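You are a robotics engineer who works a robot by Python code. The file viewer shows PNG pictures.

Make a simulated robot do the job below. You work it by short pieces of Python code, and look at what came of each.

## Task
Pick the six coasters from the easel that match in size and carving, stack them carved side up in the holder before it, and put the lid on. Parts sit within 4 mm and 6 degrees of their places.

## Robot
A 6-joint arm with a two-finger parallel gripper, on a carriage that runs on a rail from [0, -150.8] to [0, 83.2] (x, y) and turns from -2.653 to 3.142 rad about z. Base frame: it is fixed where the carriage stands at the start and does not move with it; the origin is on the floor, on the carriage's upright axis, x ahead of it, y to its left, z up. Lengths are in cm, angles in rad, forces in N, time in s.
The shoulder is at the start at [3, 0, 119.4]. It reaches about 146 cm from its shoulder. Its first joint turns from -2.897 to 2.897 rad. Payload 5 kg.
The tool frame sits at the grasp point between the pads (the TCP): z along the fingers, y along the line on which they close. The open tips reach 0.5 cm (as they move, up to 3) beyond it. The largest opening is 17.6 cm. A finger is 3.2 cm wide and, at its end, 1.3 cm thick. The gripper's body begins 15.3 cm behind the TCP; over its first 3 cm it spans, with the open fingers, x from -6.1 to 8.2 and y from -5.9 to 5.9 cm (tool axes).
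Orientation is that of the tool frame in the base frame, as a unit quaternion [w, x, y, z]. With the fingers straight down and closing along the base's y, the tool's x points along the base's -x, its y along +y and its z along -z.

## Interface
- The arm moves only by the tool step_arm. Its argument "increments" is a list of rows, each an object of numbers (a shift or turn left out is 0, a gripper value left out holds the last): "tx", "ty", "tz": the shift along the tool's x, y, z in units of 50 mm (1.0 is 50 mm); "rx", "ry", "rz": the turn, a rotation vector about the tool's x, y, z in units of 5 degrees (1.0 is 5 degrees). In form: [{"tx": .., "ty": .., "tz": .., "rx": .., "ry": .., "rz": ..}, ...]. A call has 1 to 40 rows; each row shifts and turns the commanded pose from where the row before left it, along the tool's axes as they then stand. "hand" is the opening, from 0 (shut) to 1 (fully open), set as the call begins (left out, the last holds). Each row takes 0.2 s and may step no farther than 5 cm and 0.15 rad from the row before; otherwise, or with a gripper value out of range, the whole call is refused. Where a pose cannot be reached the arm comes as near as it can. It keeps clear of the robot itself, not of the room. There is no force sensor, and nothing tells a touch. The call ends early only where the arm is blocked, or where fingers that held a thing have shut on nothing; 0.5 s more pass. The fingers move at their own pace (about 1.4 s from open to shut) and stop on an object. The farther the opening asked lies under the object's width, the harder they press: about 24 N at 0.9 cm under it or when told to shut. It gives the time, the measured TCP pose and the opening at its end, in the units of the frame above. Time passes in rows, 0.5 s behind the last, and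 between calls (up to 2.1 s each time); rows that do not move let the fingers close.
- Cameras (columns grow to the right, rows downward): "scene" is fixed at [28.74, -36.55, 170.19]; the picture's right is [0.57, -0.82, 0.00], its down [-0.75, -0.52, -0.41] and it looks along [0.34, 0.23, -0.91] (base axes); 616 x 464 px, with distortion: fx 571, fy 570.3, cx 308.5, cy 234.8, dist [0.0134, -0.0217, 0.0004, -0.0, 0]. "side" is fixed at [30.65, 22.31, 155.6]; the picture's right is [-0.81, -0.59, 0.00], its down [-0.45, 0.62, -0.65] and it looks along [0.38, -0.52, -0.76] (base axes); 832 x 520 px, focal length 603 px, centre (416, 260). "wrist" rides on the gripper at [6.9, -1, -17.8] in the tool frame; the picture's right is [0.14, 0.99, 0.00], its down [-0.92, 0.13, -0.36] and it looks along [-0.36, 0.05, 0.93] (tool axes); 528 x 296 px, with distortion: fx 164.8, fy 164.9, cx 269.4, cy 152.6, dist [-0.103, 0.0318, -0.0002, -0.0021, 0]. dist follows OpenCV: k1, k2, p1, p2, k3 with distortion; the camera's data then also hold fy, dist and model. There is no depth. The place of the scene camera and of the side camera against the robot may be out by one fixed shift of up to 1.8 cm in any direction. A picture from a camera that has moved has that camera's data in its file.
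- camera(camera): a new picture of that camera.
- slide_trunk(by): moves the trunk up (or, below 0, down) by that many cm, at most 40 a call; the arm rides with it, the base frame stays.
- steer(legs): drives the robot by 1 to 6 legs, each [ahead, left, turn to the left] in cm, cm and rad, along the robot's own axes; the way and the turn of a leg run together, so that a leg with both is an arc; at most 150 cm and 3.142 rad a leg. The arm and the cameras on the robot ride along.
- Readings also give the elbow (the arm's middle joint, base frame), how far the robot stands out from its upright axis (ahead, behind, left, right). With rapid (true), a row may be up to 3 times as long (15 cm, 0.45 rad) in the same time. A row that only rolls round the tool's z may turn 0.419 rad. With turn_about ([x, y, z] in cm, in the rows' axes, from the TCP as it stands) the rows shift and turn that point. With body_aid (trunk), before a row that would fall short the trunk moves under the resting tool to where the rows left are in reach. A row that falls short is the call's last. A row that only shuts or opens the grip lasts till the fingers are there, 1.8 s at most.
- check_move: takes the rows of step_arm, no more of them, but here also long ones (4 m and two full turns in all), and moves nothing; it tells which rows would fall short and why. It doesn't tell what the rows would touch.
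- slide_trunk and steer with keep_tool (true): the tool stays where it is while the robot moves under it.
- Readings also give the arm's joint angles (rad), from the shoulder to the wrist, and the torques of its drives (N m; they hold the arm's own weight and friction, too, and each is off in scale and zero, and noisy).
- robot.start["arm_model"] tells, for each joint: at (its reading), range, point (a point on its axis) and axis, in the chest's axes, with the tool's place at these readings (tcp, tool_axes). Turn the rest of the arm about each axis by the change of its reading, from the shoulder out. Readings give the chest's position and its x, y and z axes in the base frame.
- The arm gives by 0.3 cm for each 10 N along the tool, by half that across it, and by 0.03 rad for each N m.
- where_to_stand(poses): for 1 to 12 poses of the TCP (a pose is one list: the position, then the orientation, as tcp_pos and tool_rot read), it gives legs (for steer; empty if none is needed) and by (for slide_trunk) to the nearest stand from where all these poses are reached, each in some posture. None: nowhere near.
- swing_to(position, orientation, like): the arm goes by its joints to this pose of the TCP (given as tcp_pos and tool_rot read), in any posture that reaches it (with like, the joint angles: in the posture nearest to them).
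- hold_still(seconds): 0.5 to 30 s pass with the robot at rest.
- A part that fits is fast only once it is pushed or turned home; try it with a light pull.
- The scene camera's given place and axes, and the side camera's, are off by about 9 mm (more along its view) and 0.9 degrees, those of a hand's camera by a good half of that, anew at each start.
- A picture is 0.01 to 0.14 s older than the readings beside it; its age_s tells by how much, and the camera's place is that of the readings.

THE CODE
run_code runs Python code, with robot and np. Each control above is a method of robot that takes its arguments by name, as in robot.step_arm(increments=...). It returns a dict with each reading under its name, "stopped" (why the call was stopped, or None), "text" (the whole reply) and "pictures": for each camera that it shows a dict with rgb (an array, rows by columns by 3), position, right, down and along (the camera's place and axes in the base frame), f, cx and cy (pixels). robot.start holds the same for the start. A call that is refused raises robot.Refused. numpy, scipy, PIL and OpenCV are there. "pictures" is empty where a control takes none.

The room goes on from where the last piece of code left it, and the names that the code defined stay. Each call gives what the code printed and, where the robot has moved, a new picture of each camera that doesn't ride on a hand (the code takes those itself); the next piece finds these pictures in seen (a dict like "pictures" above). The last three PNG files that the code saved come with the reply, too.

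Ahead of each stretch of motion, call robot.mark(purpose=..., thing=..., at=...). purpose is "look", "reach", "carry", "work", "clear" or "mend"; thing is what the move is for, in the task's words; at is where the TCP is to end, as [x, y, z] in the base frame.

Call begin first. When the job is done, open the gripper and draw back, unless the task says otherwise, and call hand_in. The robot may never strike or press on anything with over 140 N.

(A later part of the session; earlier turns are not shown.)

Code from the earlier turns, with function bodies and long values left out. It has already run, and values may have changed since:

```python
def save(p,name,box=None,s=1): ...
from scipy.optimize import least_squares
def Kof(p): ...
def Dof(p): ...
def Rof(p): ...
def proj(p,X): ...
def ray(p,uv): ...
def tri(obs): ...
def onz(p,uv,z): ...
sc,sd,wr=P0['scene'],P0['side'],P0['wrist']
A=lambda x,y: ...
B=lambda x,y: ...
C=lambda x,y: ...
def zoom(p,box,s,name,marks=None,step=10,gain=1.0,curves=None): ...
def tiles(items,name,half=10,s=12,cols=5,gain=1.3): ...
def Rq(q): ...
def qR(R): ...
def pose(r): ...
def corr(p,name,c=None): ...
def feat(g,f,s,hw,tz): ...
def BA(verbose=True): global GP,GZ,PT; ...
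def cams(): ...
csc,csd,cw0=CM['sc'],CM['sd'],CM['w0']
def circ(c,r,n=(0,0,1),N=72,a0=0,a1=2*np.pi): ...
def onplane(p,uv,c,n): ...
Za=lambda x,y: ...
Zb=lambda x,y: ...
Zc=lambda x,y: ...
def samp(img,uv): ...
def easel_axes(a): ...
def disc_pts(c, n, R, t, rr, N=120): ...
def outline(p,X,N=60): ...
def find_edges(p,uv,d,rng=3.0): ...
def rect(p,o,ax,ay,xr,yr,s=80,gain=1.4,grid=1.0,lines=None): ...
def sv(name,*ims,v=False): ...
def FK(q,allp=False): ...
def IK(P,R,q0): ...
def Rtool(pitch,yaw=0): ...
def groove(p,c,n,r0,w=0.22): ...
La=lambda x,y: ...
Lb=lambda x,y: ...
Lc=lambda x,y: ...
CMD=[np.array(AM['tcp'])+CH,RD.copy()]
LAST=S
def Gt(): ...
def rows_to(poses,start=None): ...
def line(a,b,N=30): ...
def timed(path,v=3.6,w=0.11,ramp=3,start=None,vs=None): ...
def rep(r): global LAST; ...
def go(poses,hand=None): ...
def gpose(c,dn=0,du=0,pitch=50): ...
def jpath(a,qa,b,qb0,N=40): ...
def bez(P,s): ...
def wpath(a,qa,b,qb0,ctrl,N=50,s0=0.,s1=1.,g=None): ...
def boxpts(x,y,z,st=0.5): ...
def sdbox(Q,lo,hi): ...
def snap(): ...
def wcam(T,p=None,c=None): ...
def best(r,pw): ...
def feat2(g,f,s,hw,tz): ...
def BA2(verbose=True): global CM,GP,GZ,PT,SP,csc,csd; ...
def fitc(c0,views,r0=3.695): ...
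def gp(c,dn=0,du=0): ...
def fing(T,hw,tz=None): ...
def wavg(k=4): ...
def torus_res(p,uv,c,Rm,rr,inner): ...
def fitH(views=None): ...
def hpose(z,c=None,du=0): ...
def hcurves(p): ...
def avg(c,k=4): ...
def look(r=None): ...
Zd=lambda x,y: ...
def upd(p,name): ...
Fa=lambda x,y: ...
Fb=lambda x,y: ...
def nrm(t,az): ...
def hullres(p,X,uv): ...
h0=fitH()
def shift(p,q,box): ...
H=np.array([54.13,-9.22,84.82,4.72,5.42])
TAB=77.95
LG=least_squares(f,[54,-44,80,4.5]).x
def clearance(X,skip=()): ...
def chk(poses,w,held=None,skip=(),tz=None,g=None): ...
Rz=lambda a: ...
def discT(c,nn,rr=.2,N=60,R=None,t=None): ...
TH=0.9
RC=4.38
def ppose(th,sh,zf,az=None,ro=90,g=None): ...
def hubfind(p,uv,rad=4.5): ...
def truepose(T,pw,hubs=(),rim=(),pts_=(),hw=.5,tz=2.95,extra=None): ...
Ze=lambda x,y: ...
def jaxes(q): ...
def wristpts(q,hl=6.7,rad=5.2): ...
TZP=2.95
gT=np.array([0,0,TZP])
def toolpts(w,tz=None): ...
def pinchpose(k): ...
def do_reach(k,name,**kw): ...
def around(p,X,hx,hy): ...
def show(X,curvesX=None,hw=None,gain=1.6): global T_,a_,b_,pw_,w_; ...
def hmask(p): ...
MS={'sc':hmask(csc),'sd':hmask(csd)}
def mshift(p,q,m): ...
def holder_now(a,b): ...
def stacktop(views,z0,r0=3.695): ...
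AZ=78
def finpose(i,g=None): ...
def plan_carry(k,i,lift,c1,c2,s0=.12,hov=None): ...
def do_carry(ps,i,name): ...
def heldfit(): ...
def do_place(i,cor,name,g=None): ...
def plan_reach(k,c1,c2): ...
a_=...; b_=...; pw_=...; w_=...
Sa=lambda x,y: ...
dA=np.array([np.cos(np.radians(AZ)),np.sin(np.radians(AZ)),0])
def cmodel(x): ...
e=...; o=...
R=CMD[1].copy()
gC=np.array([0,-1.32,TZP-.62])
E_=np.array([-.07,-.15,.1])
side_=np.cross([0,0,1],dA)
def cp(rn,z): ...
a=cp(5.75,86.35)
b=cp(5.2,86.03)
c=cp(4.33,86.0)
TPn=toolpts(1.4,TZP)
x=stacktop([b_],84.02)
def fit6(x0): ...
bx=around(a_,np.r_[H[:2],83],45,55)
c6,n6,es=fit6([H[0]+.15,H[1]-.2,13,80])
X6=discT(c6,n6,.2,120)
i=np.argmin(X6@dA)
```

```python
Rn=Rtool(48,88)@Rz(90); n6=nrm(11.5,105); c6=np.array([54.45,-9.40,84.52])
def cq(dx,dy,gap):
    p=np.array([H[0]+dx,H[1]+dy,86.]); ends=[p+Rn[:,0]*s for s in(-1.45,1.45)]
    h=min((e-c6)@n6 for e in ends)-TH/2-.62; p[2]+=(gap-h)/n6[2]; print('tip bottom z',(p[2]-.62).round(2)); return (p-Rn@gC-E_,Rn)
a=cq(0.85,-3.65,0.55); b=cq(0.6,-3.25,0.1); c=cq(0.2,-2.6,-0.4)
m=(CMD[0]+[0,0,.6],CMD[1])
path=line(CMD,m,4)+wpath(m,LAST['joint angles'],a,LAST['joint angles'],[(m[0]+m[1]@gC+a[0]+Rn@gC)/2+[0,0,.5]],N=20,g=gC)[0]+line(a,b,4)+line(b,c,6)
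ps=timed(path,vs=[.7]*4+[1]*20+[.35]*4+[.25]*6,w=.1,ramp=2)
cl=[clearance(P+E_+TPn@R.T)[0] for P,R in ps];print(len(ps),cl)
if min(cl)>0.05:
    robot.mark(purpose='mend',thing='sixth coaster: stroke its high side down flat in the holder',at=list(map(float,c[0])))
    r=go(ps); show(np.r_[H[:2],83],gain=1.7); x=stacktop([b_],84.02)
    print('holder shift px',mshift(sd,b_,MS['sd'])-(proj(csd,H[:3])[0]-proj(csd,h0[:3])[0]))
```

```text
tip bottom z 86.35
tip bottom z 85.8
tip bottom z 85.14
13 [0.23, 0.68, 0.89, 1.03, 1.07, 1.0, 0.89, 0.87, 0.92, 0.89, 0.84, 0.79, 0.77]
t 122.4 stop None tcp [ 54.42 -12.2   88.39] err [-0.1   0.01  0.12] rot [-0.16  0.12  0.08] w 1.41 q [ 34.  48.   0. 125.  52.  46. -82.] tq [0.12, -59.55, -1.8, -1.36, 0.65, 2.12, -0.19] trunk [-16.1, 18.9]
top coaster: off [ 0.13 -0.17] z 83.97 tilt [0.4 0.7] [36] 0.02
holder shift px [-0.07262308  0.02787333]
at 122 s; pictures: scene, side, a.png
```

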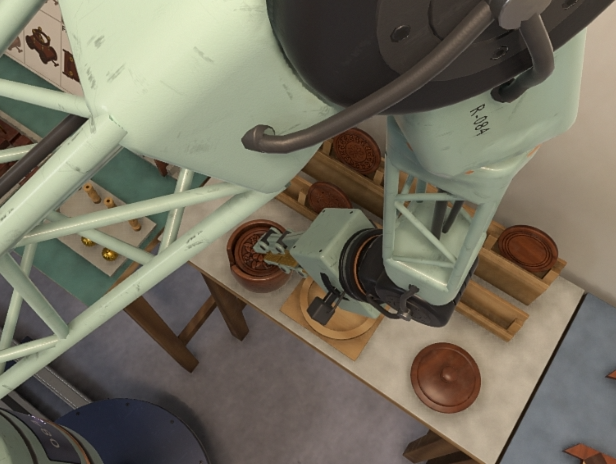

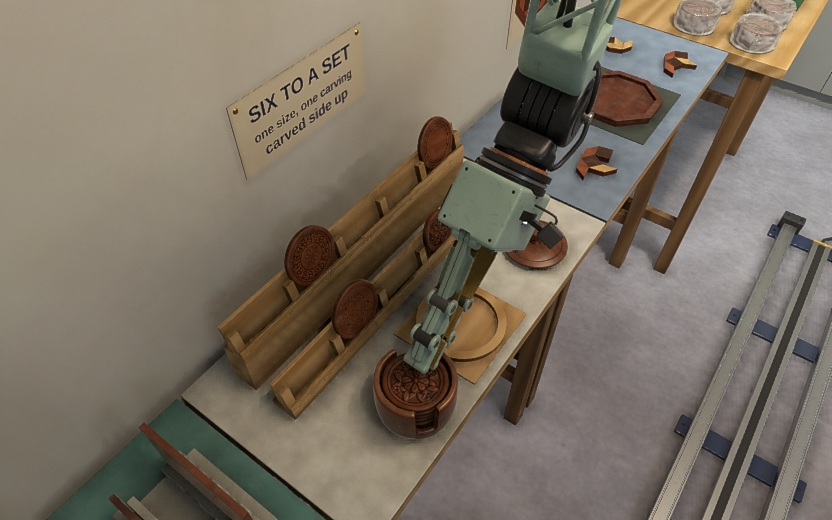

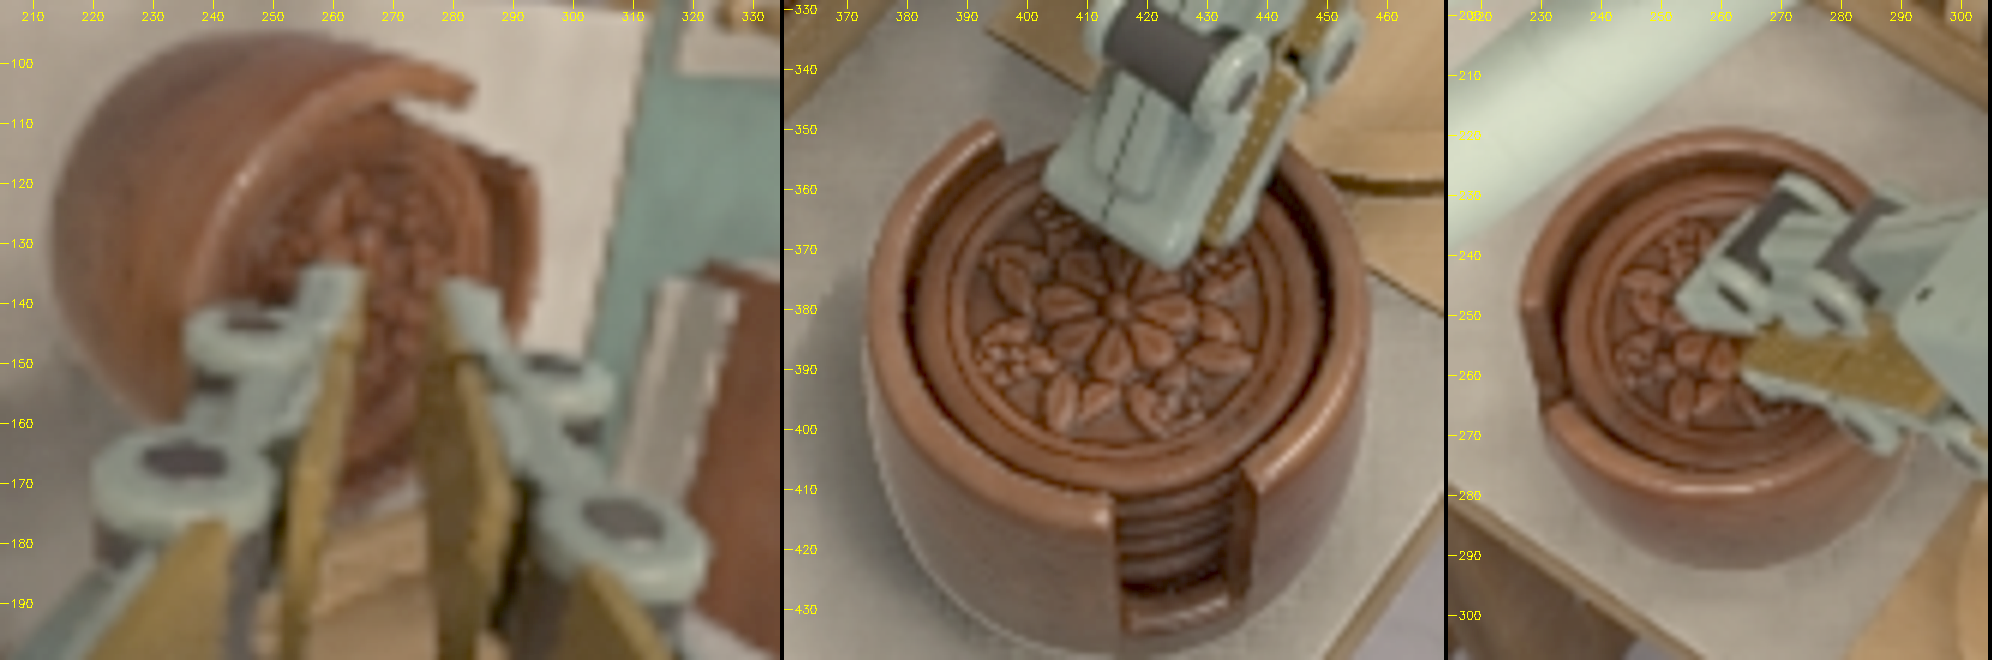

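```python
stacktop([a_,b_],84.02)
RL=Rtool(96,-10); LC=np.array([55.03,-44.28]); gK=np.array([0,0,TZP-1.2]); KZ=81.45
gL=(np.r_[LC,KZ]+[.08,.06,-.03]-RL@gK,RL); preL=(gL[0]+[0,0,3.2],RL)
s_=CMD[0]+CMD[1]@gT; e=preL[0]+RL@gT
path,Q=wpath(CMD,LAST['joint angles'],preL,[.7,.8,0,2,0,.5,-.5],[s_+[0,-1.5,8],e+[0,4,8]],s0=.03,s1=.92,g=gT)
ps=timed(path+line(preL,gL,8),w=.12,vs=list(np.interp(np.arange(len(path)),[0,6,38,49],[2,3.6,3.6,1.6]))+[1.3]*8)
TP=toolpts(4.4,TZP); cl=[clearance(P+TP@R.T,('lid',)) for P,R in ps]; print(len(ps),cl,[clearance(P+TP@R.T) for P,R in ps[-7:]])
print(np.degrees(Q[-1]).round(),np.degrees(IK(np.r_[H[:2],88]-RL@gK,RL,Q[-1])[0]).round(), clearance(CMD[0]+TP@CMD[1].T))
t=robot.check_move(increments=rows_to(ps))['text'];print(t)
```

```text
top coaster: off [ 0.13 -0.15] z 84.02 tilt [0.3 0.1] [25, 36] 0.034
17 [(-0.27, 'holder'), (0.3, 'holder'), (2.82, 'holder'), (5.95, 'holder'), (7.6, 'holder'), (9.35, 'holder'), (10.37, 'plate'), (10.66, 'plate'), (10.4, 'plate'), (9.61, 'table'), (8.32, 'table'), (6.9, 'table'), (5.5, 'table'), (4.24, 'table'), (3.11, 'table'), (2.4, 'table'), (2.11, 'table')] [(3.47, 'lid'), (2.11, 'lid'), (1.18, 'lid'), (0.97, 'lid'), (0.76, 'lid'), (0.05, 'lid'), (-0.24, 'lid')]
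[ 39.  46.   0. 112.  -6.  27. -23.] [ 10.  37.   0. 132.  -0.  16.  -0.] (-0.35, 'holder')
every row is in reach
at 122 s; pictures: scene, side
```

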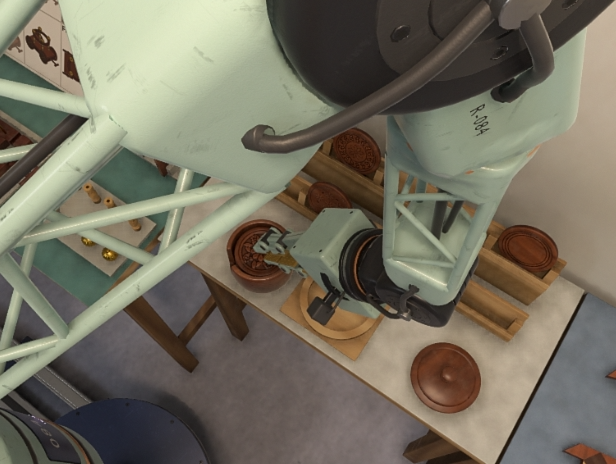

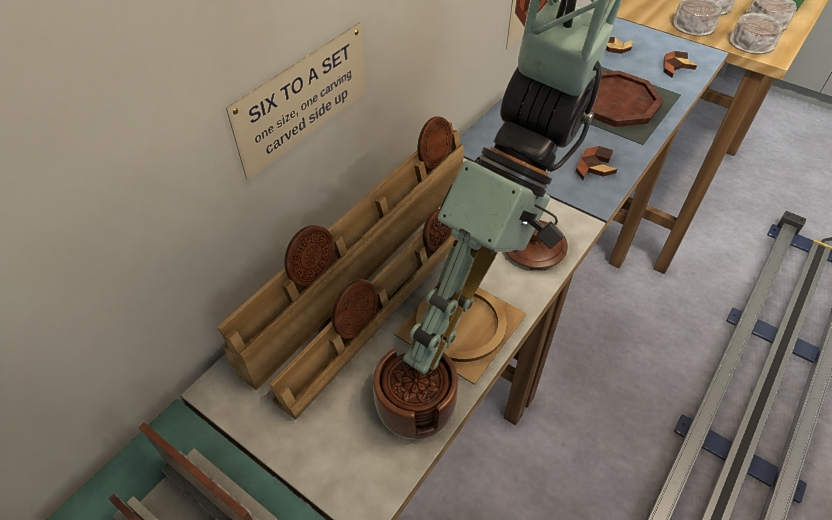

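```python
upp=(CMD[0]+[0,-0.8,2.8],CMD[1].copy())
robot.mark(purpose='clear',thing='sixth coaster in the holder',at=list(map(float,upp[0])))
r=go(timed(line(CMD,upp,6),v=2,ramp=2))
s_=CMD[0]+CMD[1]@gT
path,Q=wpath(CMD,LAST['joint angles'],preL,[.7,.8,0,2,0,.5,-.5],[s_+[0,-5,3],e+[0,3,7]],s1=.92,g=gT)
ps=timed(path+line(preL,gL,8),w=.12,vs=list(np.interp(np.arange(len(path)),[0,38,49],[3.5,3.5,1.6]))+[1.3]*8)
cl=[clearance(P+TP@R.T,('lid',))[0] for P,R in ps]; print(cl)
if min(cl)>.8:
    robot.mark(purpose='reach',thing='lid, by its knob',at=list(map(float,gL[0])))
    r=go(ps,hand=4.4); show(np.r_[LC,81],circ(np.r_[LC,LG[2]],4.53),2.25)
    zoom(w_,(205,90,335,200),9,'b.png',gain=1.7,curves=[proj(w_,circ(np.r_[LC,LG[2]],4.53)),proj(w_,circ(np.r_[LC,78.85],5.48)),proj(w_,circ(np.r_[LC,81.9],1.15,N=20))])
```

```text
t 123.5 stop None tcp [ 54.39 -12.9   91.18] err [-0.13  0.11  0.11] rot [-0.05  0.16 -0.02] w 1.41 q [ 35.  45.   0. 125.  50.  47. -79.] tq [-0.49, -61.47, 0.57, -0.68, 0.55, 2.15, -0.38] trunk [-16.1, 18.9]
[1.69, 2.7, 5.21, 7.01, 8.61, 9.65, 9.94, 10.08, 9.48, 8.37, 7.02, 5.55, 4.26, 3.12, 2.4, 2.11]
t 127.0 stop None tcp [ 55.23 -44.35  83.14] err [-0.06 -0.1  -0.02] rot [-0.18 -0.    0.02] w 4.38 q [ 39.  48.   0. 112.  -7.  25. -22.] tq [0.82, -65.58, -0.28, -6.41, 0.36, 0.37, -0.2] trunk [-16.1, 18.9]
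at 127 s; pictures: scene, side, a.png, b.png
```

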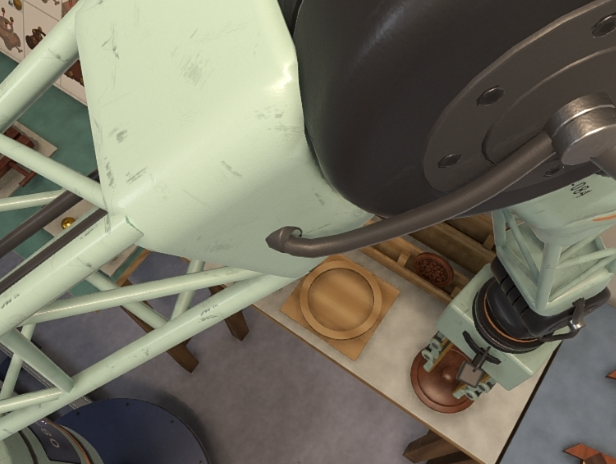

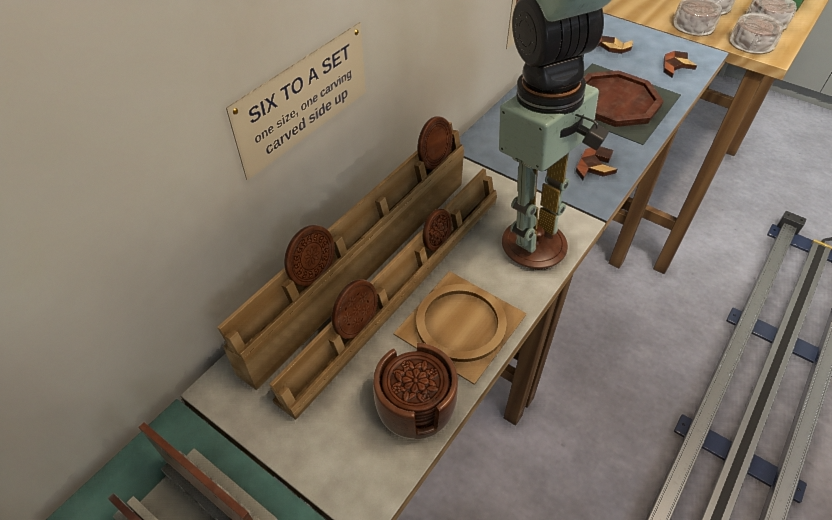

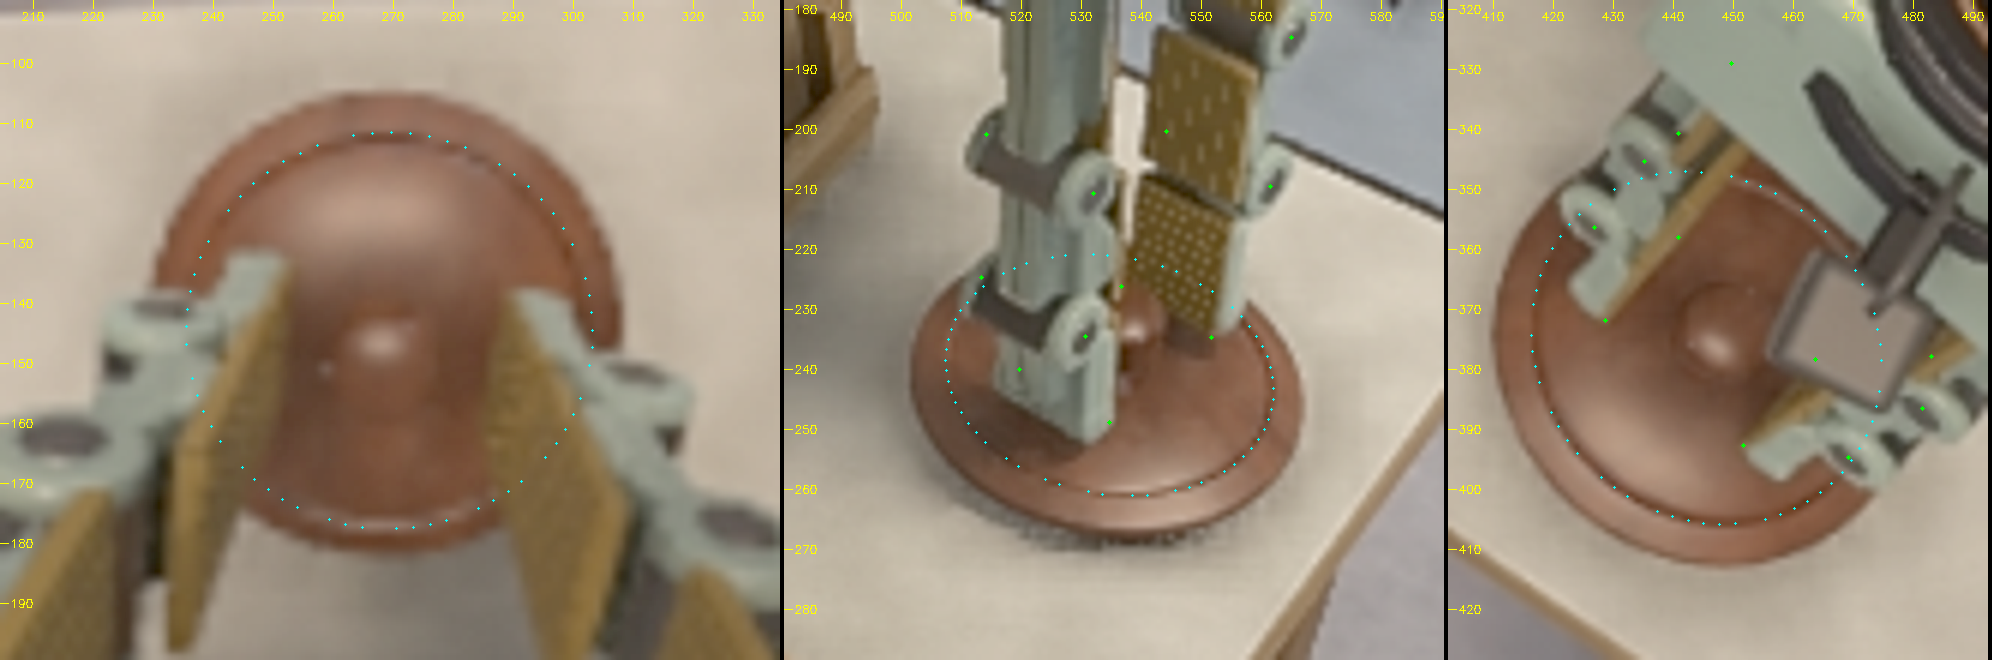

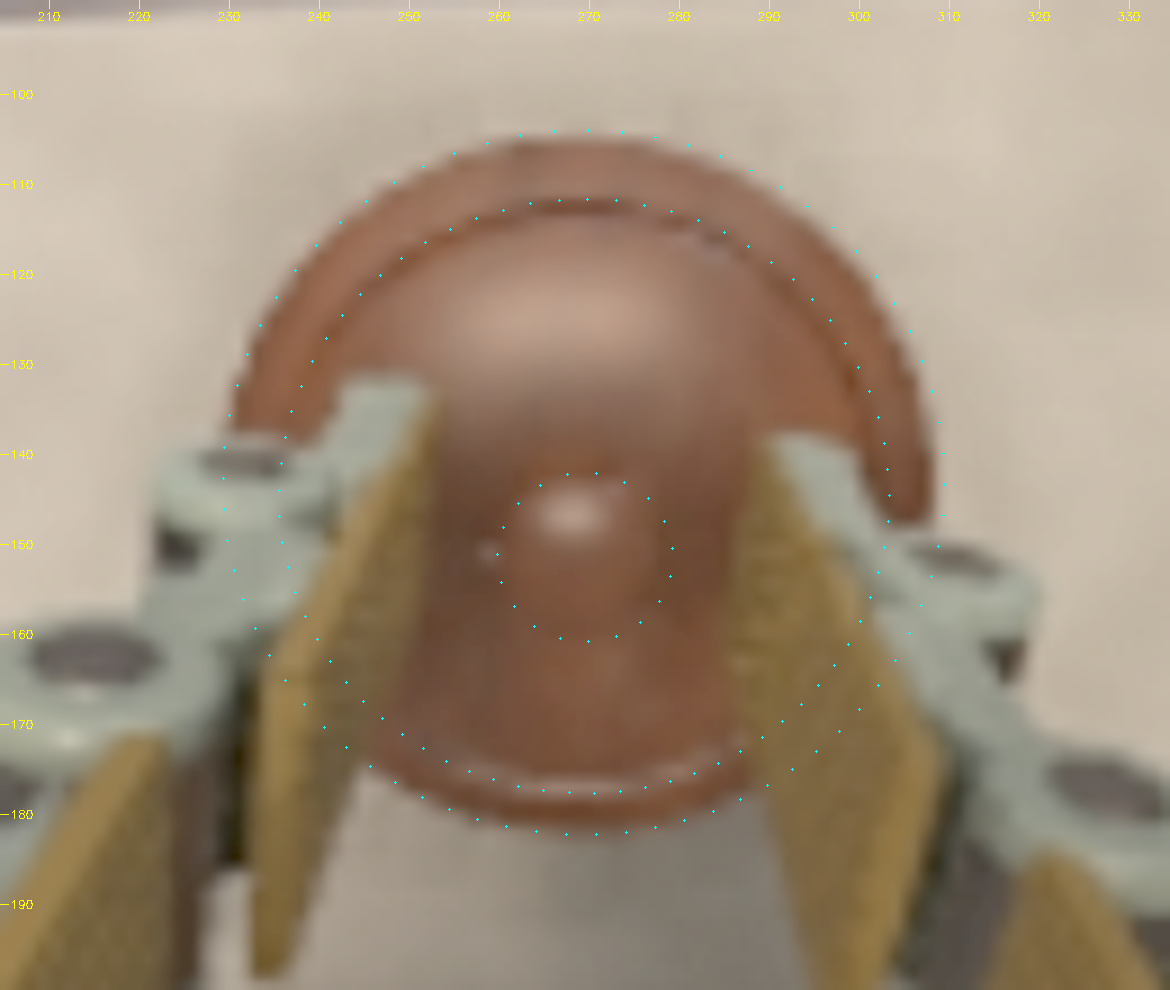

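```python
p0=CMD[0].copy(); base=np.r_[LC,0]+[.08,.06,0]
HL=(np.vstack([circ(base+[0,0,TAB],4.5),circ(base+[0,0,78.62],5.5),circ(base+[0,0,79.1],5.5)])-p0)@RL
hovL=(p0+np.r_[H[:2]-LC,8.3],RL)
path=[(bez([p0,p0+[0,0,9],hovL[0]+[0,-14,4],hovL[0]+[0,0,3.5],hovL[0]],s),RL) for s in np.linspace(0,1,61)[1:]]
ps=timed(path,vs=np.interp(np.arange(60),[0,8,45,59],[1.8,3,3,1.3]))
print(len(ps),[clearance(P+HL@R.T)[0] for P,R in ps]); t=robot.check_move(increments=rows_to(ps))['text'];print(t)
r=go([(p0,RL)],hand=1.25)
if r['width']>1.7 and 'every row' in t:
    robot.mark(purpose='carry',thing='lid onto the holder',at=list(map(float,hovL[0]-[0,0,1.75])))
    r=go(ps); cl_=np.r_[H[:2],LG[2]+8.3]; show(cl_,circ(cl_,4.5),1.2)
```

```text
18 [-1.13, -0.92, 0.85, 0.36, 1.75, 3.74, 6.04, 7.82, 8.59, 6.39, 4.74, 3.64, 3.6, 3.39, 2.88, 2.07, 1.41, 1.13]
every row is in reach
t 127.7 stop None tcp [ 55.23 -44.35  83.13] err [-0.06 -0.1  -0.03] rot [-0.17 -0.    0.13] w 2.36 q [ 39.  48.   0. 112.  -7.  25. -22.] tq [-0.82, -64.24, -1.18, -6.98, -0.06, 0.28, -0.42] trunk [-16.1, 18.9]
t 131.7 stop None tcp [54.32 -9.19 91.56] err [-0.21 -0.03  0.1 ] rot [-0.18 -0.    0.02] w 2.36 q [ 10.  35.   0. 133.  -1.  18.   1.] tq [-0.14, -51.47, -0.73, -2.97, 0.09, 0.36, -0.04] trunk [-16.1, 18.9]
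at 132 s; pictures: scene, side, a.png
```

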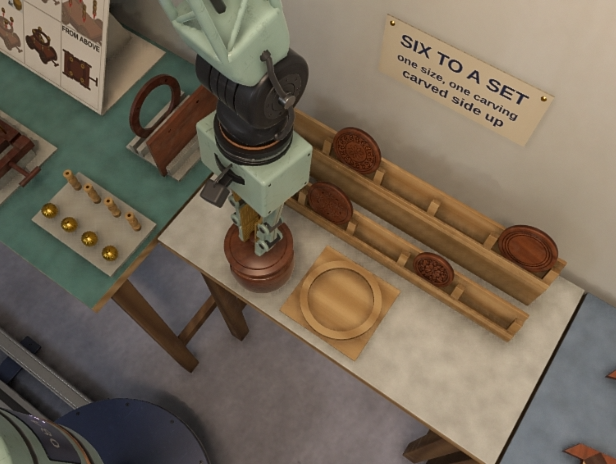

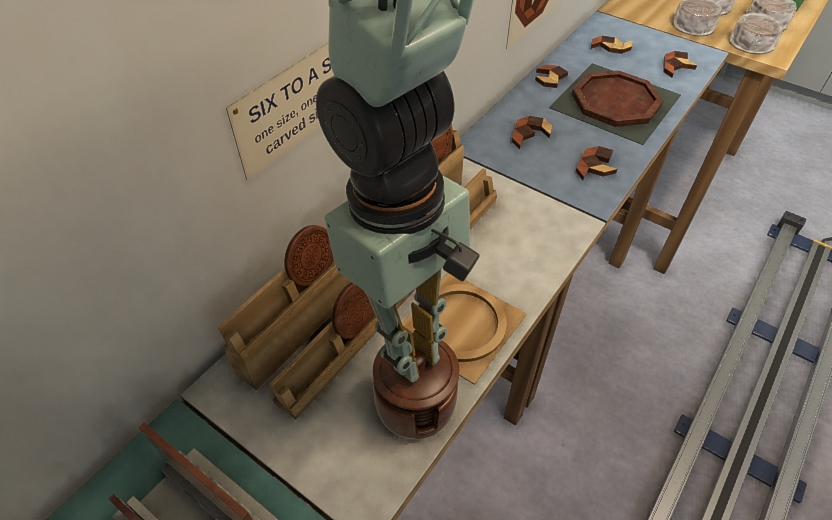

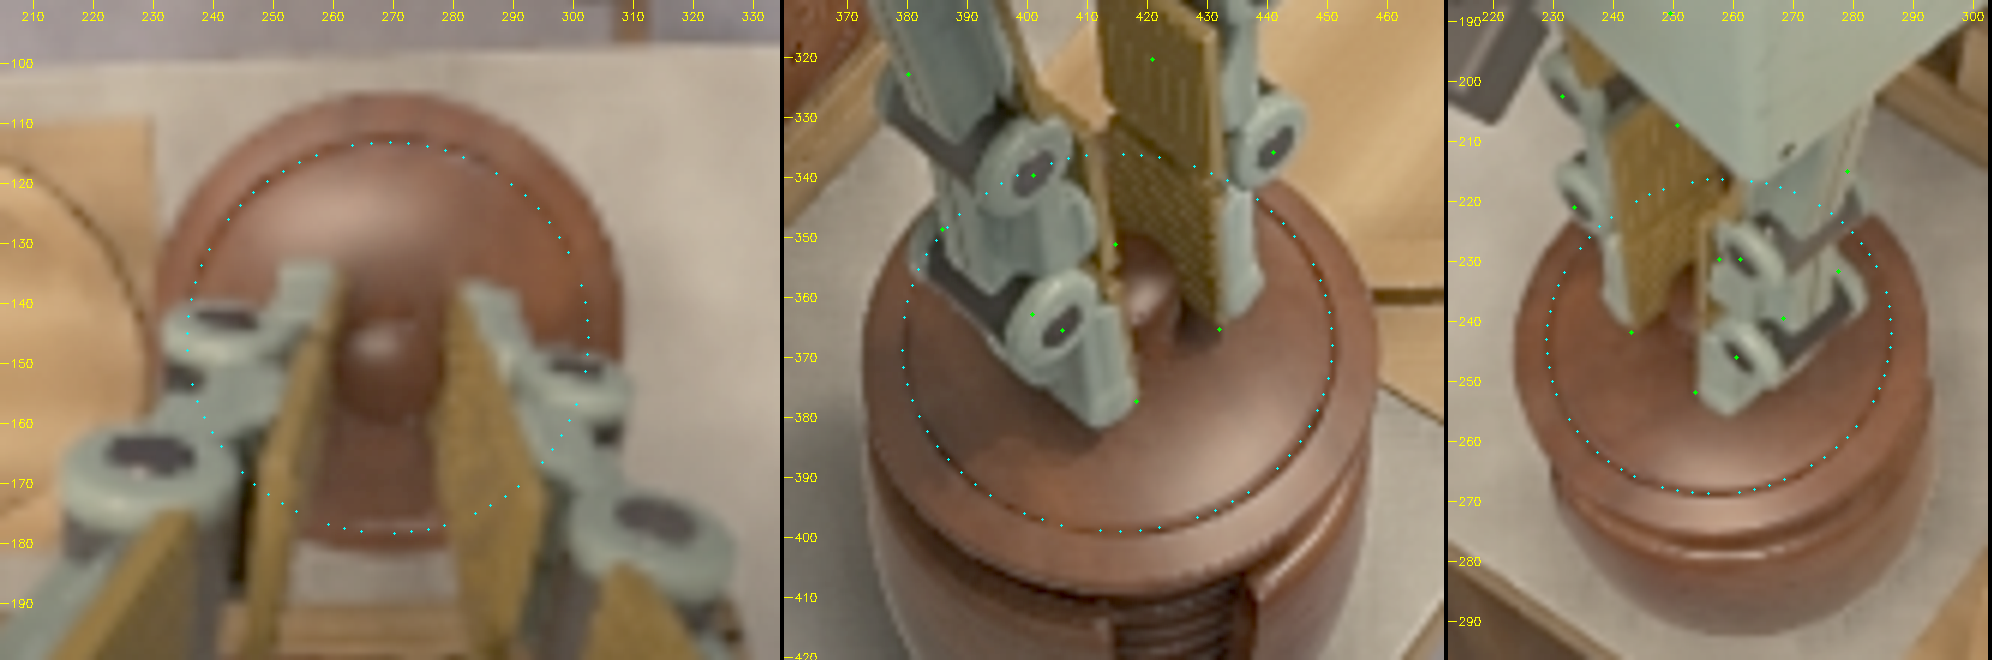

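```python
def lidfit(z0):
    x=np.r_[H[:2],z0,0,0,4.5]; N_=lambda x:np.array([x[3],x[4],1])/np.linalg.norm([x[3],x[4],1])
    for itn in range(4):
        Eg=[groove(p,x[:3],N_(x),x[5],.3) for p in(a_,b_)]
        f=lambda x:np.concatenate([np.linalg.norm(onplane(p,e,x[:3],N_(x))-x[:3],axis=1)-x[5] for p,e in zip((a_,b_),Eg) if len(e)]+[[(x[5]-4.5)*2]])
        o=least_squares(f,x,loss='cauchy',f_scale=.04);x=o.x
    print('lid off',(x[:2]-H[:2]).round(2),'groove z',x[2].round(2),'tilt',np.degrees(x[3:5]).round(1),'r',x[5].round(2),[len(e) for e in Eg]);return x
xl=lidfit(LG[2]+8.3)
d=np.clip(H[:2]-xl[:2],-.08,.08)
a=(CMD[0]+np.r_[d,-0.8],RL); b=(CMD[0]+np.r_[d,-1.92],RL)
r=go(timed(line(CMD,a,4)+line(a,b,6),vs=[.6]*4+[.35]*6,ramp=2))
cl_=np.r_[H[:2],LG[2]+6.55]; show(cl_,circ(cl_,4.5),1.2); xl2=lidfit(cl_[2])
```

```text
lid off [-0.05 -0.02] groove z 87.55 tilt [0.4 0.5] r 4.47 [30, 36]
t 133.2 stop None tcp [54.39 -9.27 89.68] err [-0.19 -0.13  0.14] rot [-0.18 -0.    0.02] w 2.36 q [ 10.  37.   0. 133.  -1.  16.   1.] tq [-0.76, -53.27, -2.17, -3.01, -0.19, 0.72, -0.32] trunk [-16.1, 18.9]
lid off [0.16 0.03] groove z 85.67 tilt [0.4 0.2] r 4.47 [26, 35]
at 133 s; pictures: scene, side, a.png
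```

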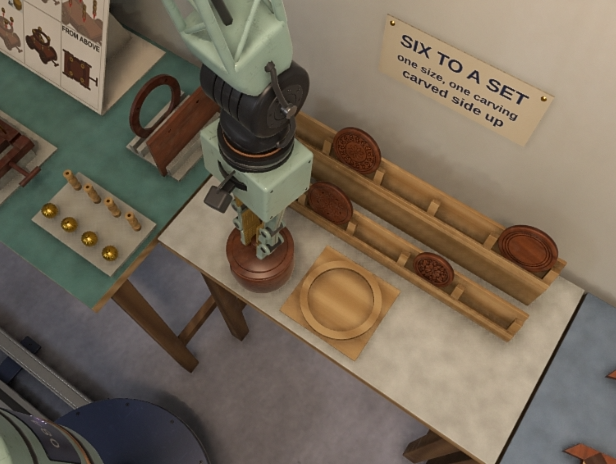

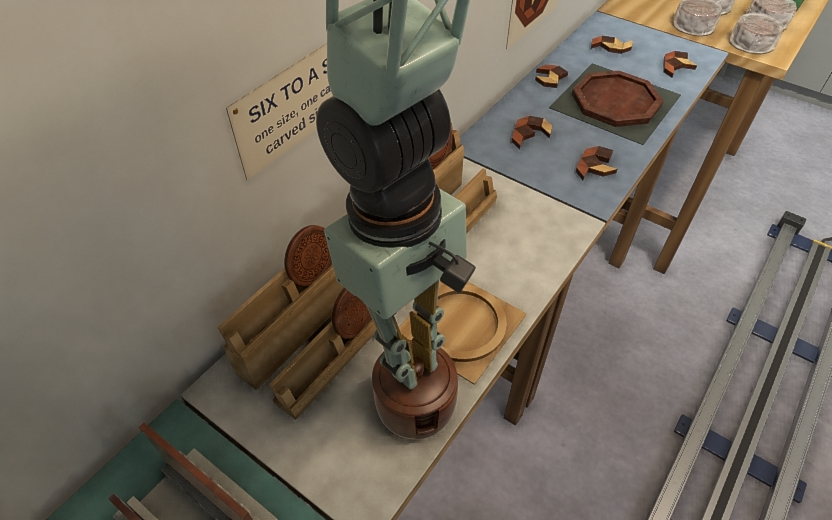

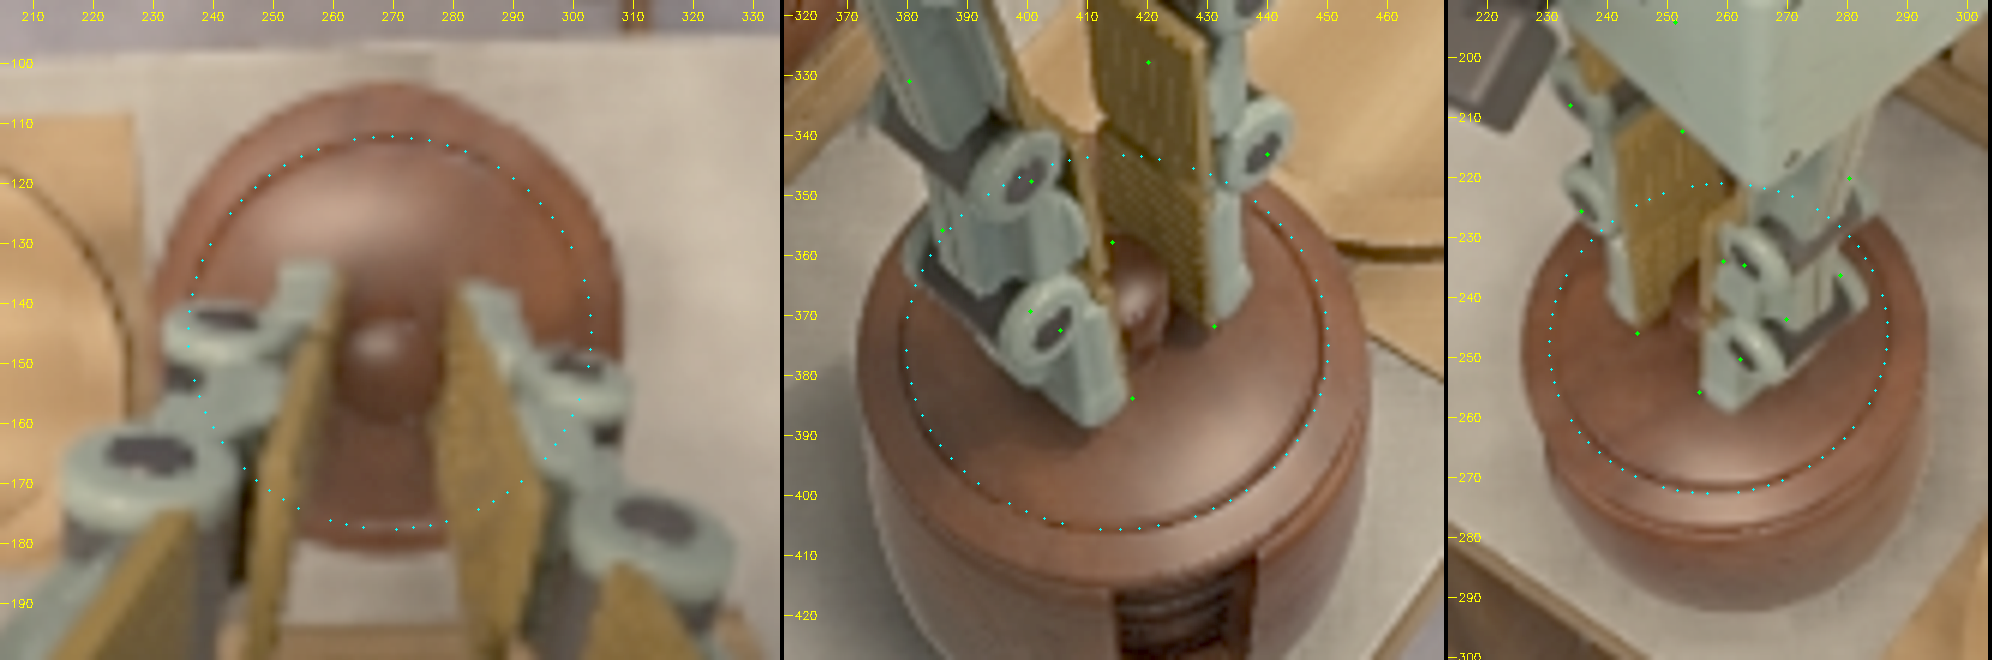

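```python
print(CMD[0], H)
show(np.r_[H[:2],85.7])
print(lidfit(85.6))
print({k:v for k,v in LAST.items() if k not in ('pictures','text')})
```

```text
[54.57821987 -9.13572366 89.54041332] [54.26798371 -9.1845959  84.82        4.72        5.42      ]
lid off [0.15 0.03] groove z 85.66 tilt [0.4 0.1] r 4.47 [25, 35]
[ 5.44208435e+01 -9.15606786e+00  8.56640865e+01  7.29064881e-03
  2.57897349e-03  4.46900190e+00]
{'stopped': None, 't': 133.2, 'tcp_pos': [54.39, -9.27, 89.68], 'tool_rot': [-0.052, 0.087, 0.995, 0.003], 'width': 2.36, 'joint angles': [0.175, 0.653, 0.0, 2.313, -0.012, 0.281, 0.012], 'joint torques': [-0.76, -53.27, -2.17, -3.01, -0.19, 0.72, -0.32], 'elbow': [45.13, -7.39, 168.33], "joints allow a turn about the tool's z of": [2.967, -2.967], 'trunk travel left (down, up)': [-16.1, 18.9], 'robot x, y, heading': [0.07, -0.02, -0.002], 'stands out': [63.6, 24.7, 106.2, 173.8], 'chest position': [0.15, 0.05, 119.57], 'chest axes': [[1.0, 0.0, -0.0001], [0.0, 1.0, 0.0], [0.0001, 0.0, 1.0]]}
at 133 s; pictures: a.png
```

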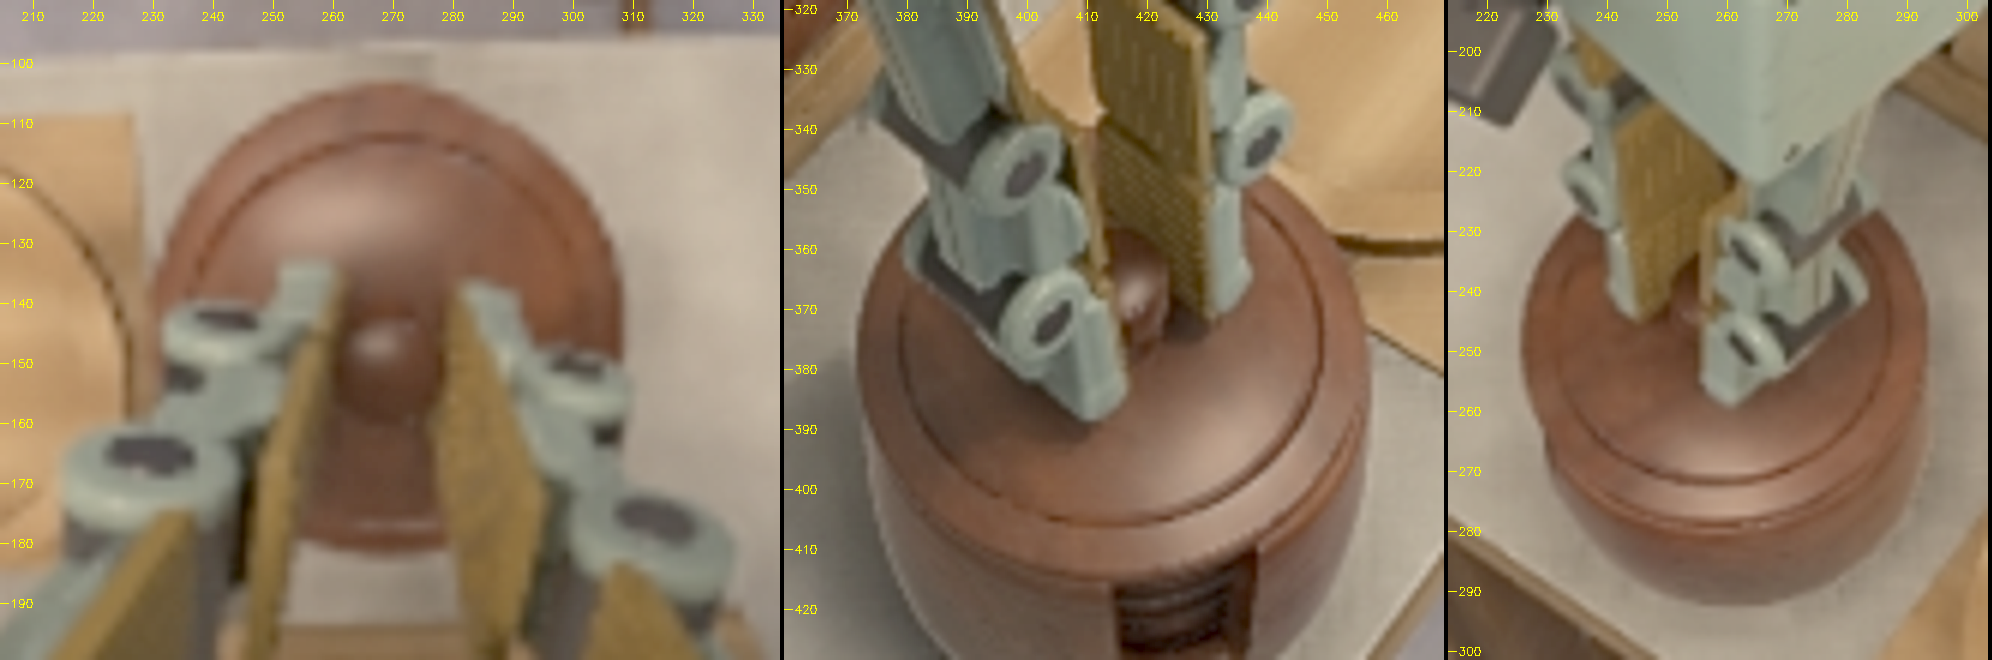

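```python
tgt=CMD[0]+np.array([-0.1,0,-0.35])
robot.mark(purpose='work',thing='lid',at=[float(x) for x in tgt])
r=go(timed(line(CMD,(tgt,RL),4),v=.2,ramp=2))
print(r['joint torques'])
show(np.r_[H[:2],85.7])
print(lidfit(85.6))
```

```text
t 134.1 stop None tcp [54.37 -9.26 89.67] err [-0.11 -0.12  0.48] rot [-0.07 -0.13  0.12] w 2.36 q [ 10.  37.   0. 133.  -1.  16.   1.] tq [-0.71, -46.62, -0.95, -1.53, -0.23, 0.22, -0.2] trunk [-16.1, 18.9]
[-0.71, -46.62, -0.95, -1.53, -0.23, 0.22, -0.2]
lid off [0.15 0.04] groove z 85.63 tilt [0.9 0.2] r 4.47 [29, 34]
[ 5.44178397e+01 -9.14826144e+00  8.56307665e+01  1.54518307e-02
  4.07017118e-03  4.47374216e+00]
at 134 s; pictures: scene, side, a.png
```

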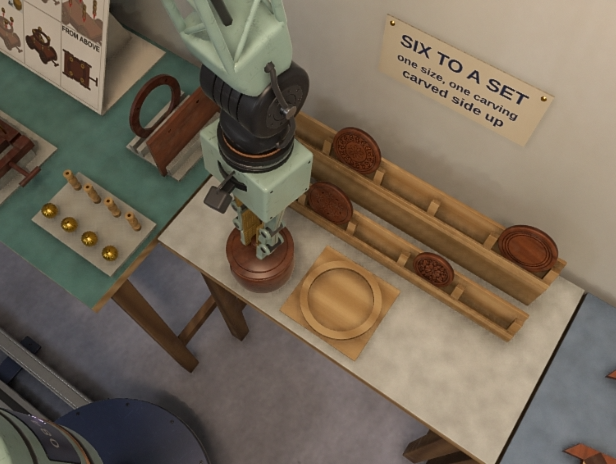

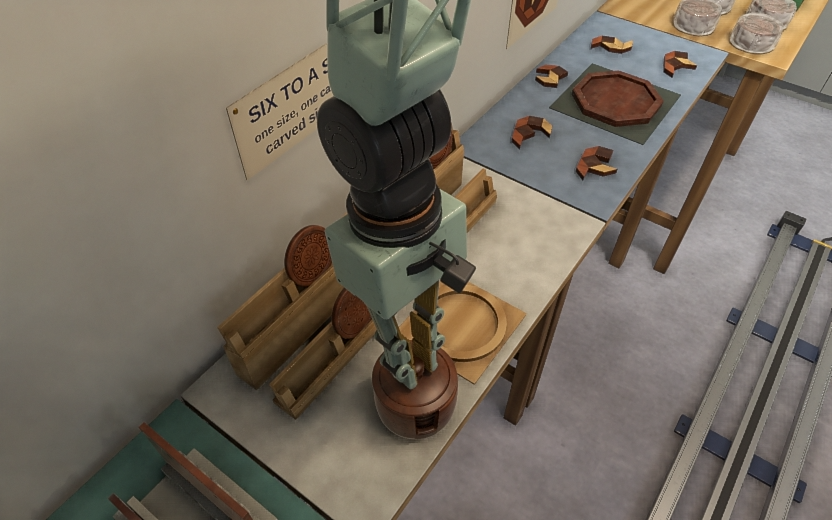

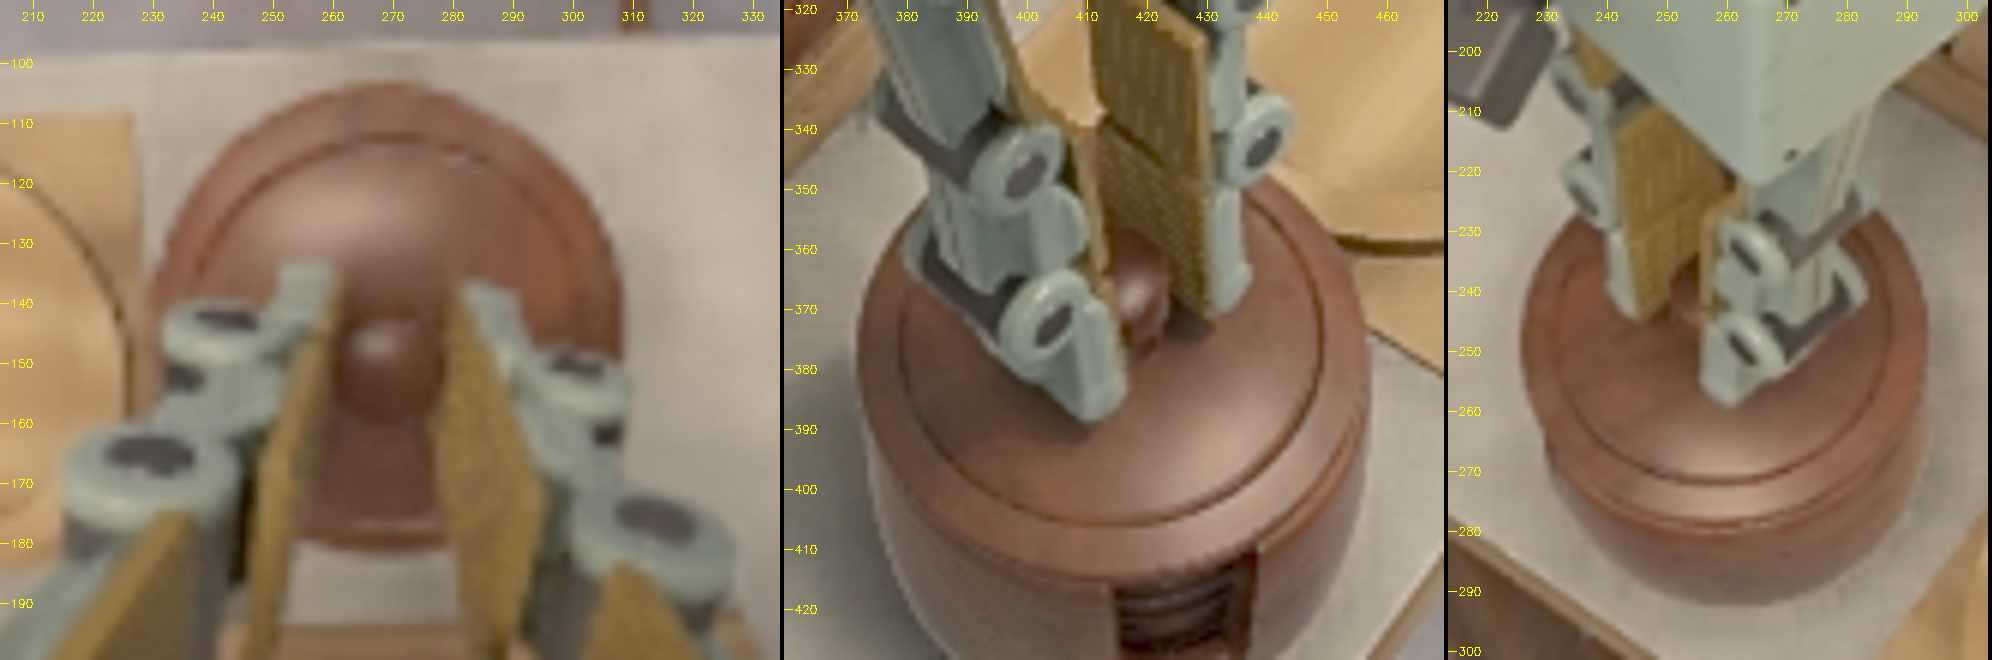

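```python
p0=CMD[0].copy()
p1=p0+np.array([0,0,0.3])
top=p0+np.array([-2,0,14.])
robot.mark(purpose='clear',thing='lid',at=[float(x) for x in top])
path=[(p0+[0,0,.15],RL),(p1,RL),(p1,RL),(p1+[0,0,0.1],RL),(p1+[0,0,0.9],RL),(p1+[0,0,2.6],RL),(p1+[-0.2,0,5.2],RL),(p1+[-0.7,0,8.2],RL),(p1+[-1.3,0,11],RL),(p1+[-1.8,0,12.9],RL),(top,RL)]
r=go(path,hand=6.5)
show(np.r_[H[:2],85.7])
print(lidfit(85.6))
```

```text
t 136.8 stop None tcp [ 52.45  -9.15 103.21] err [-0.03 -0.01  0.02] rot [-0.2  -0.23  0.01] w 6.43 q [ 10.  23.   0. 132.  -0.  30.  -0.] tq [-1.53, -43.75, 1.03, -7.65, 0.26, 0.16, -0.35] trunk [-16.1, 18.9]
lid off [0.16 0.03] groove z 85.64 tilt [0.4 0.2] r 4.48 [29, 27]
[ 5.44272320e+01 -9.15771969e+00  8.56418815e+01  6.39098299e-03
  3.46935435e-03  4.48180341e+00]
at 137 s; pictures: scene, side, a.png
```

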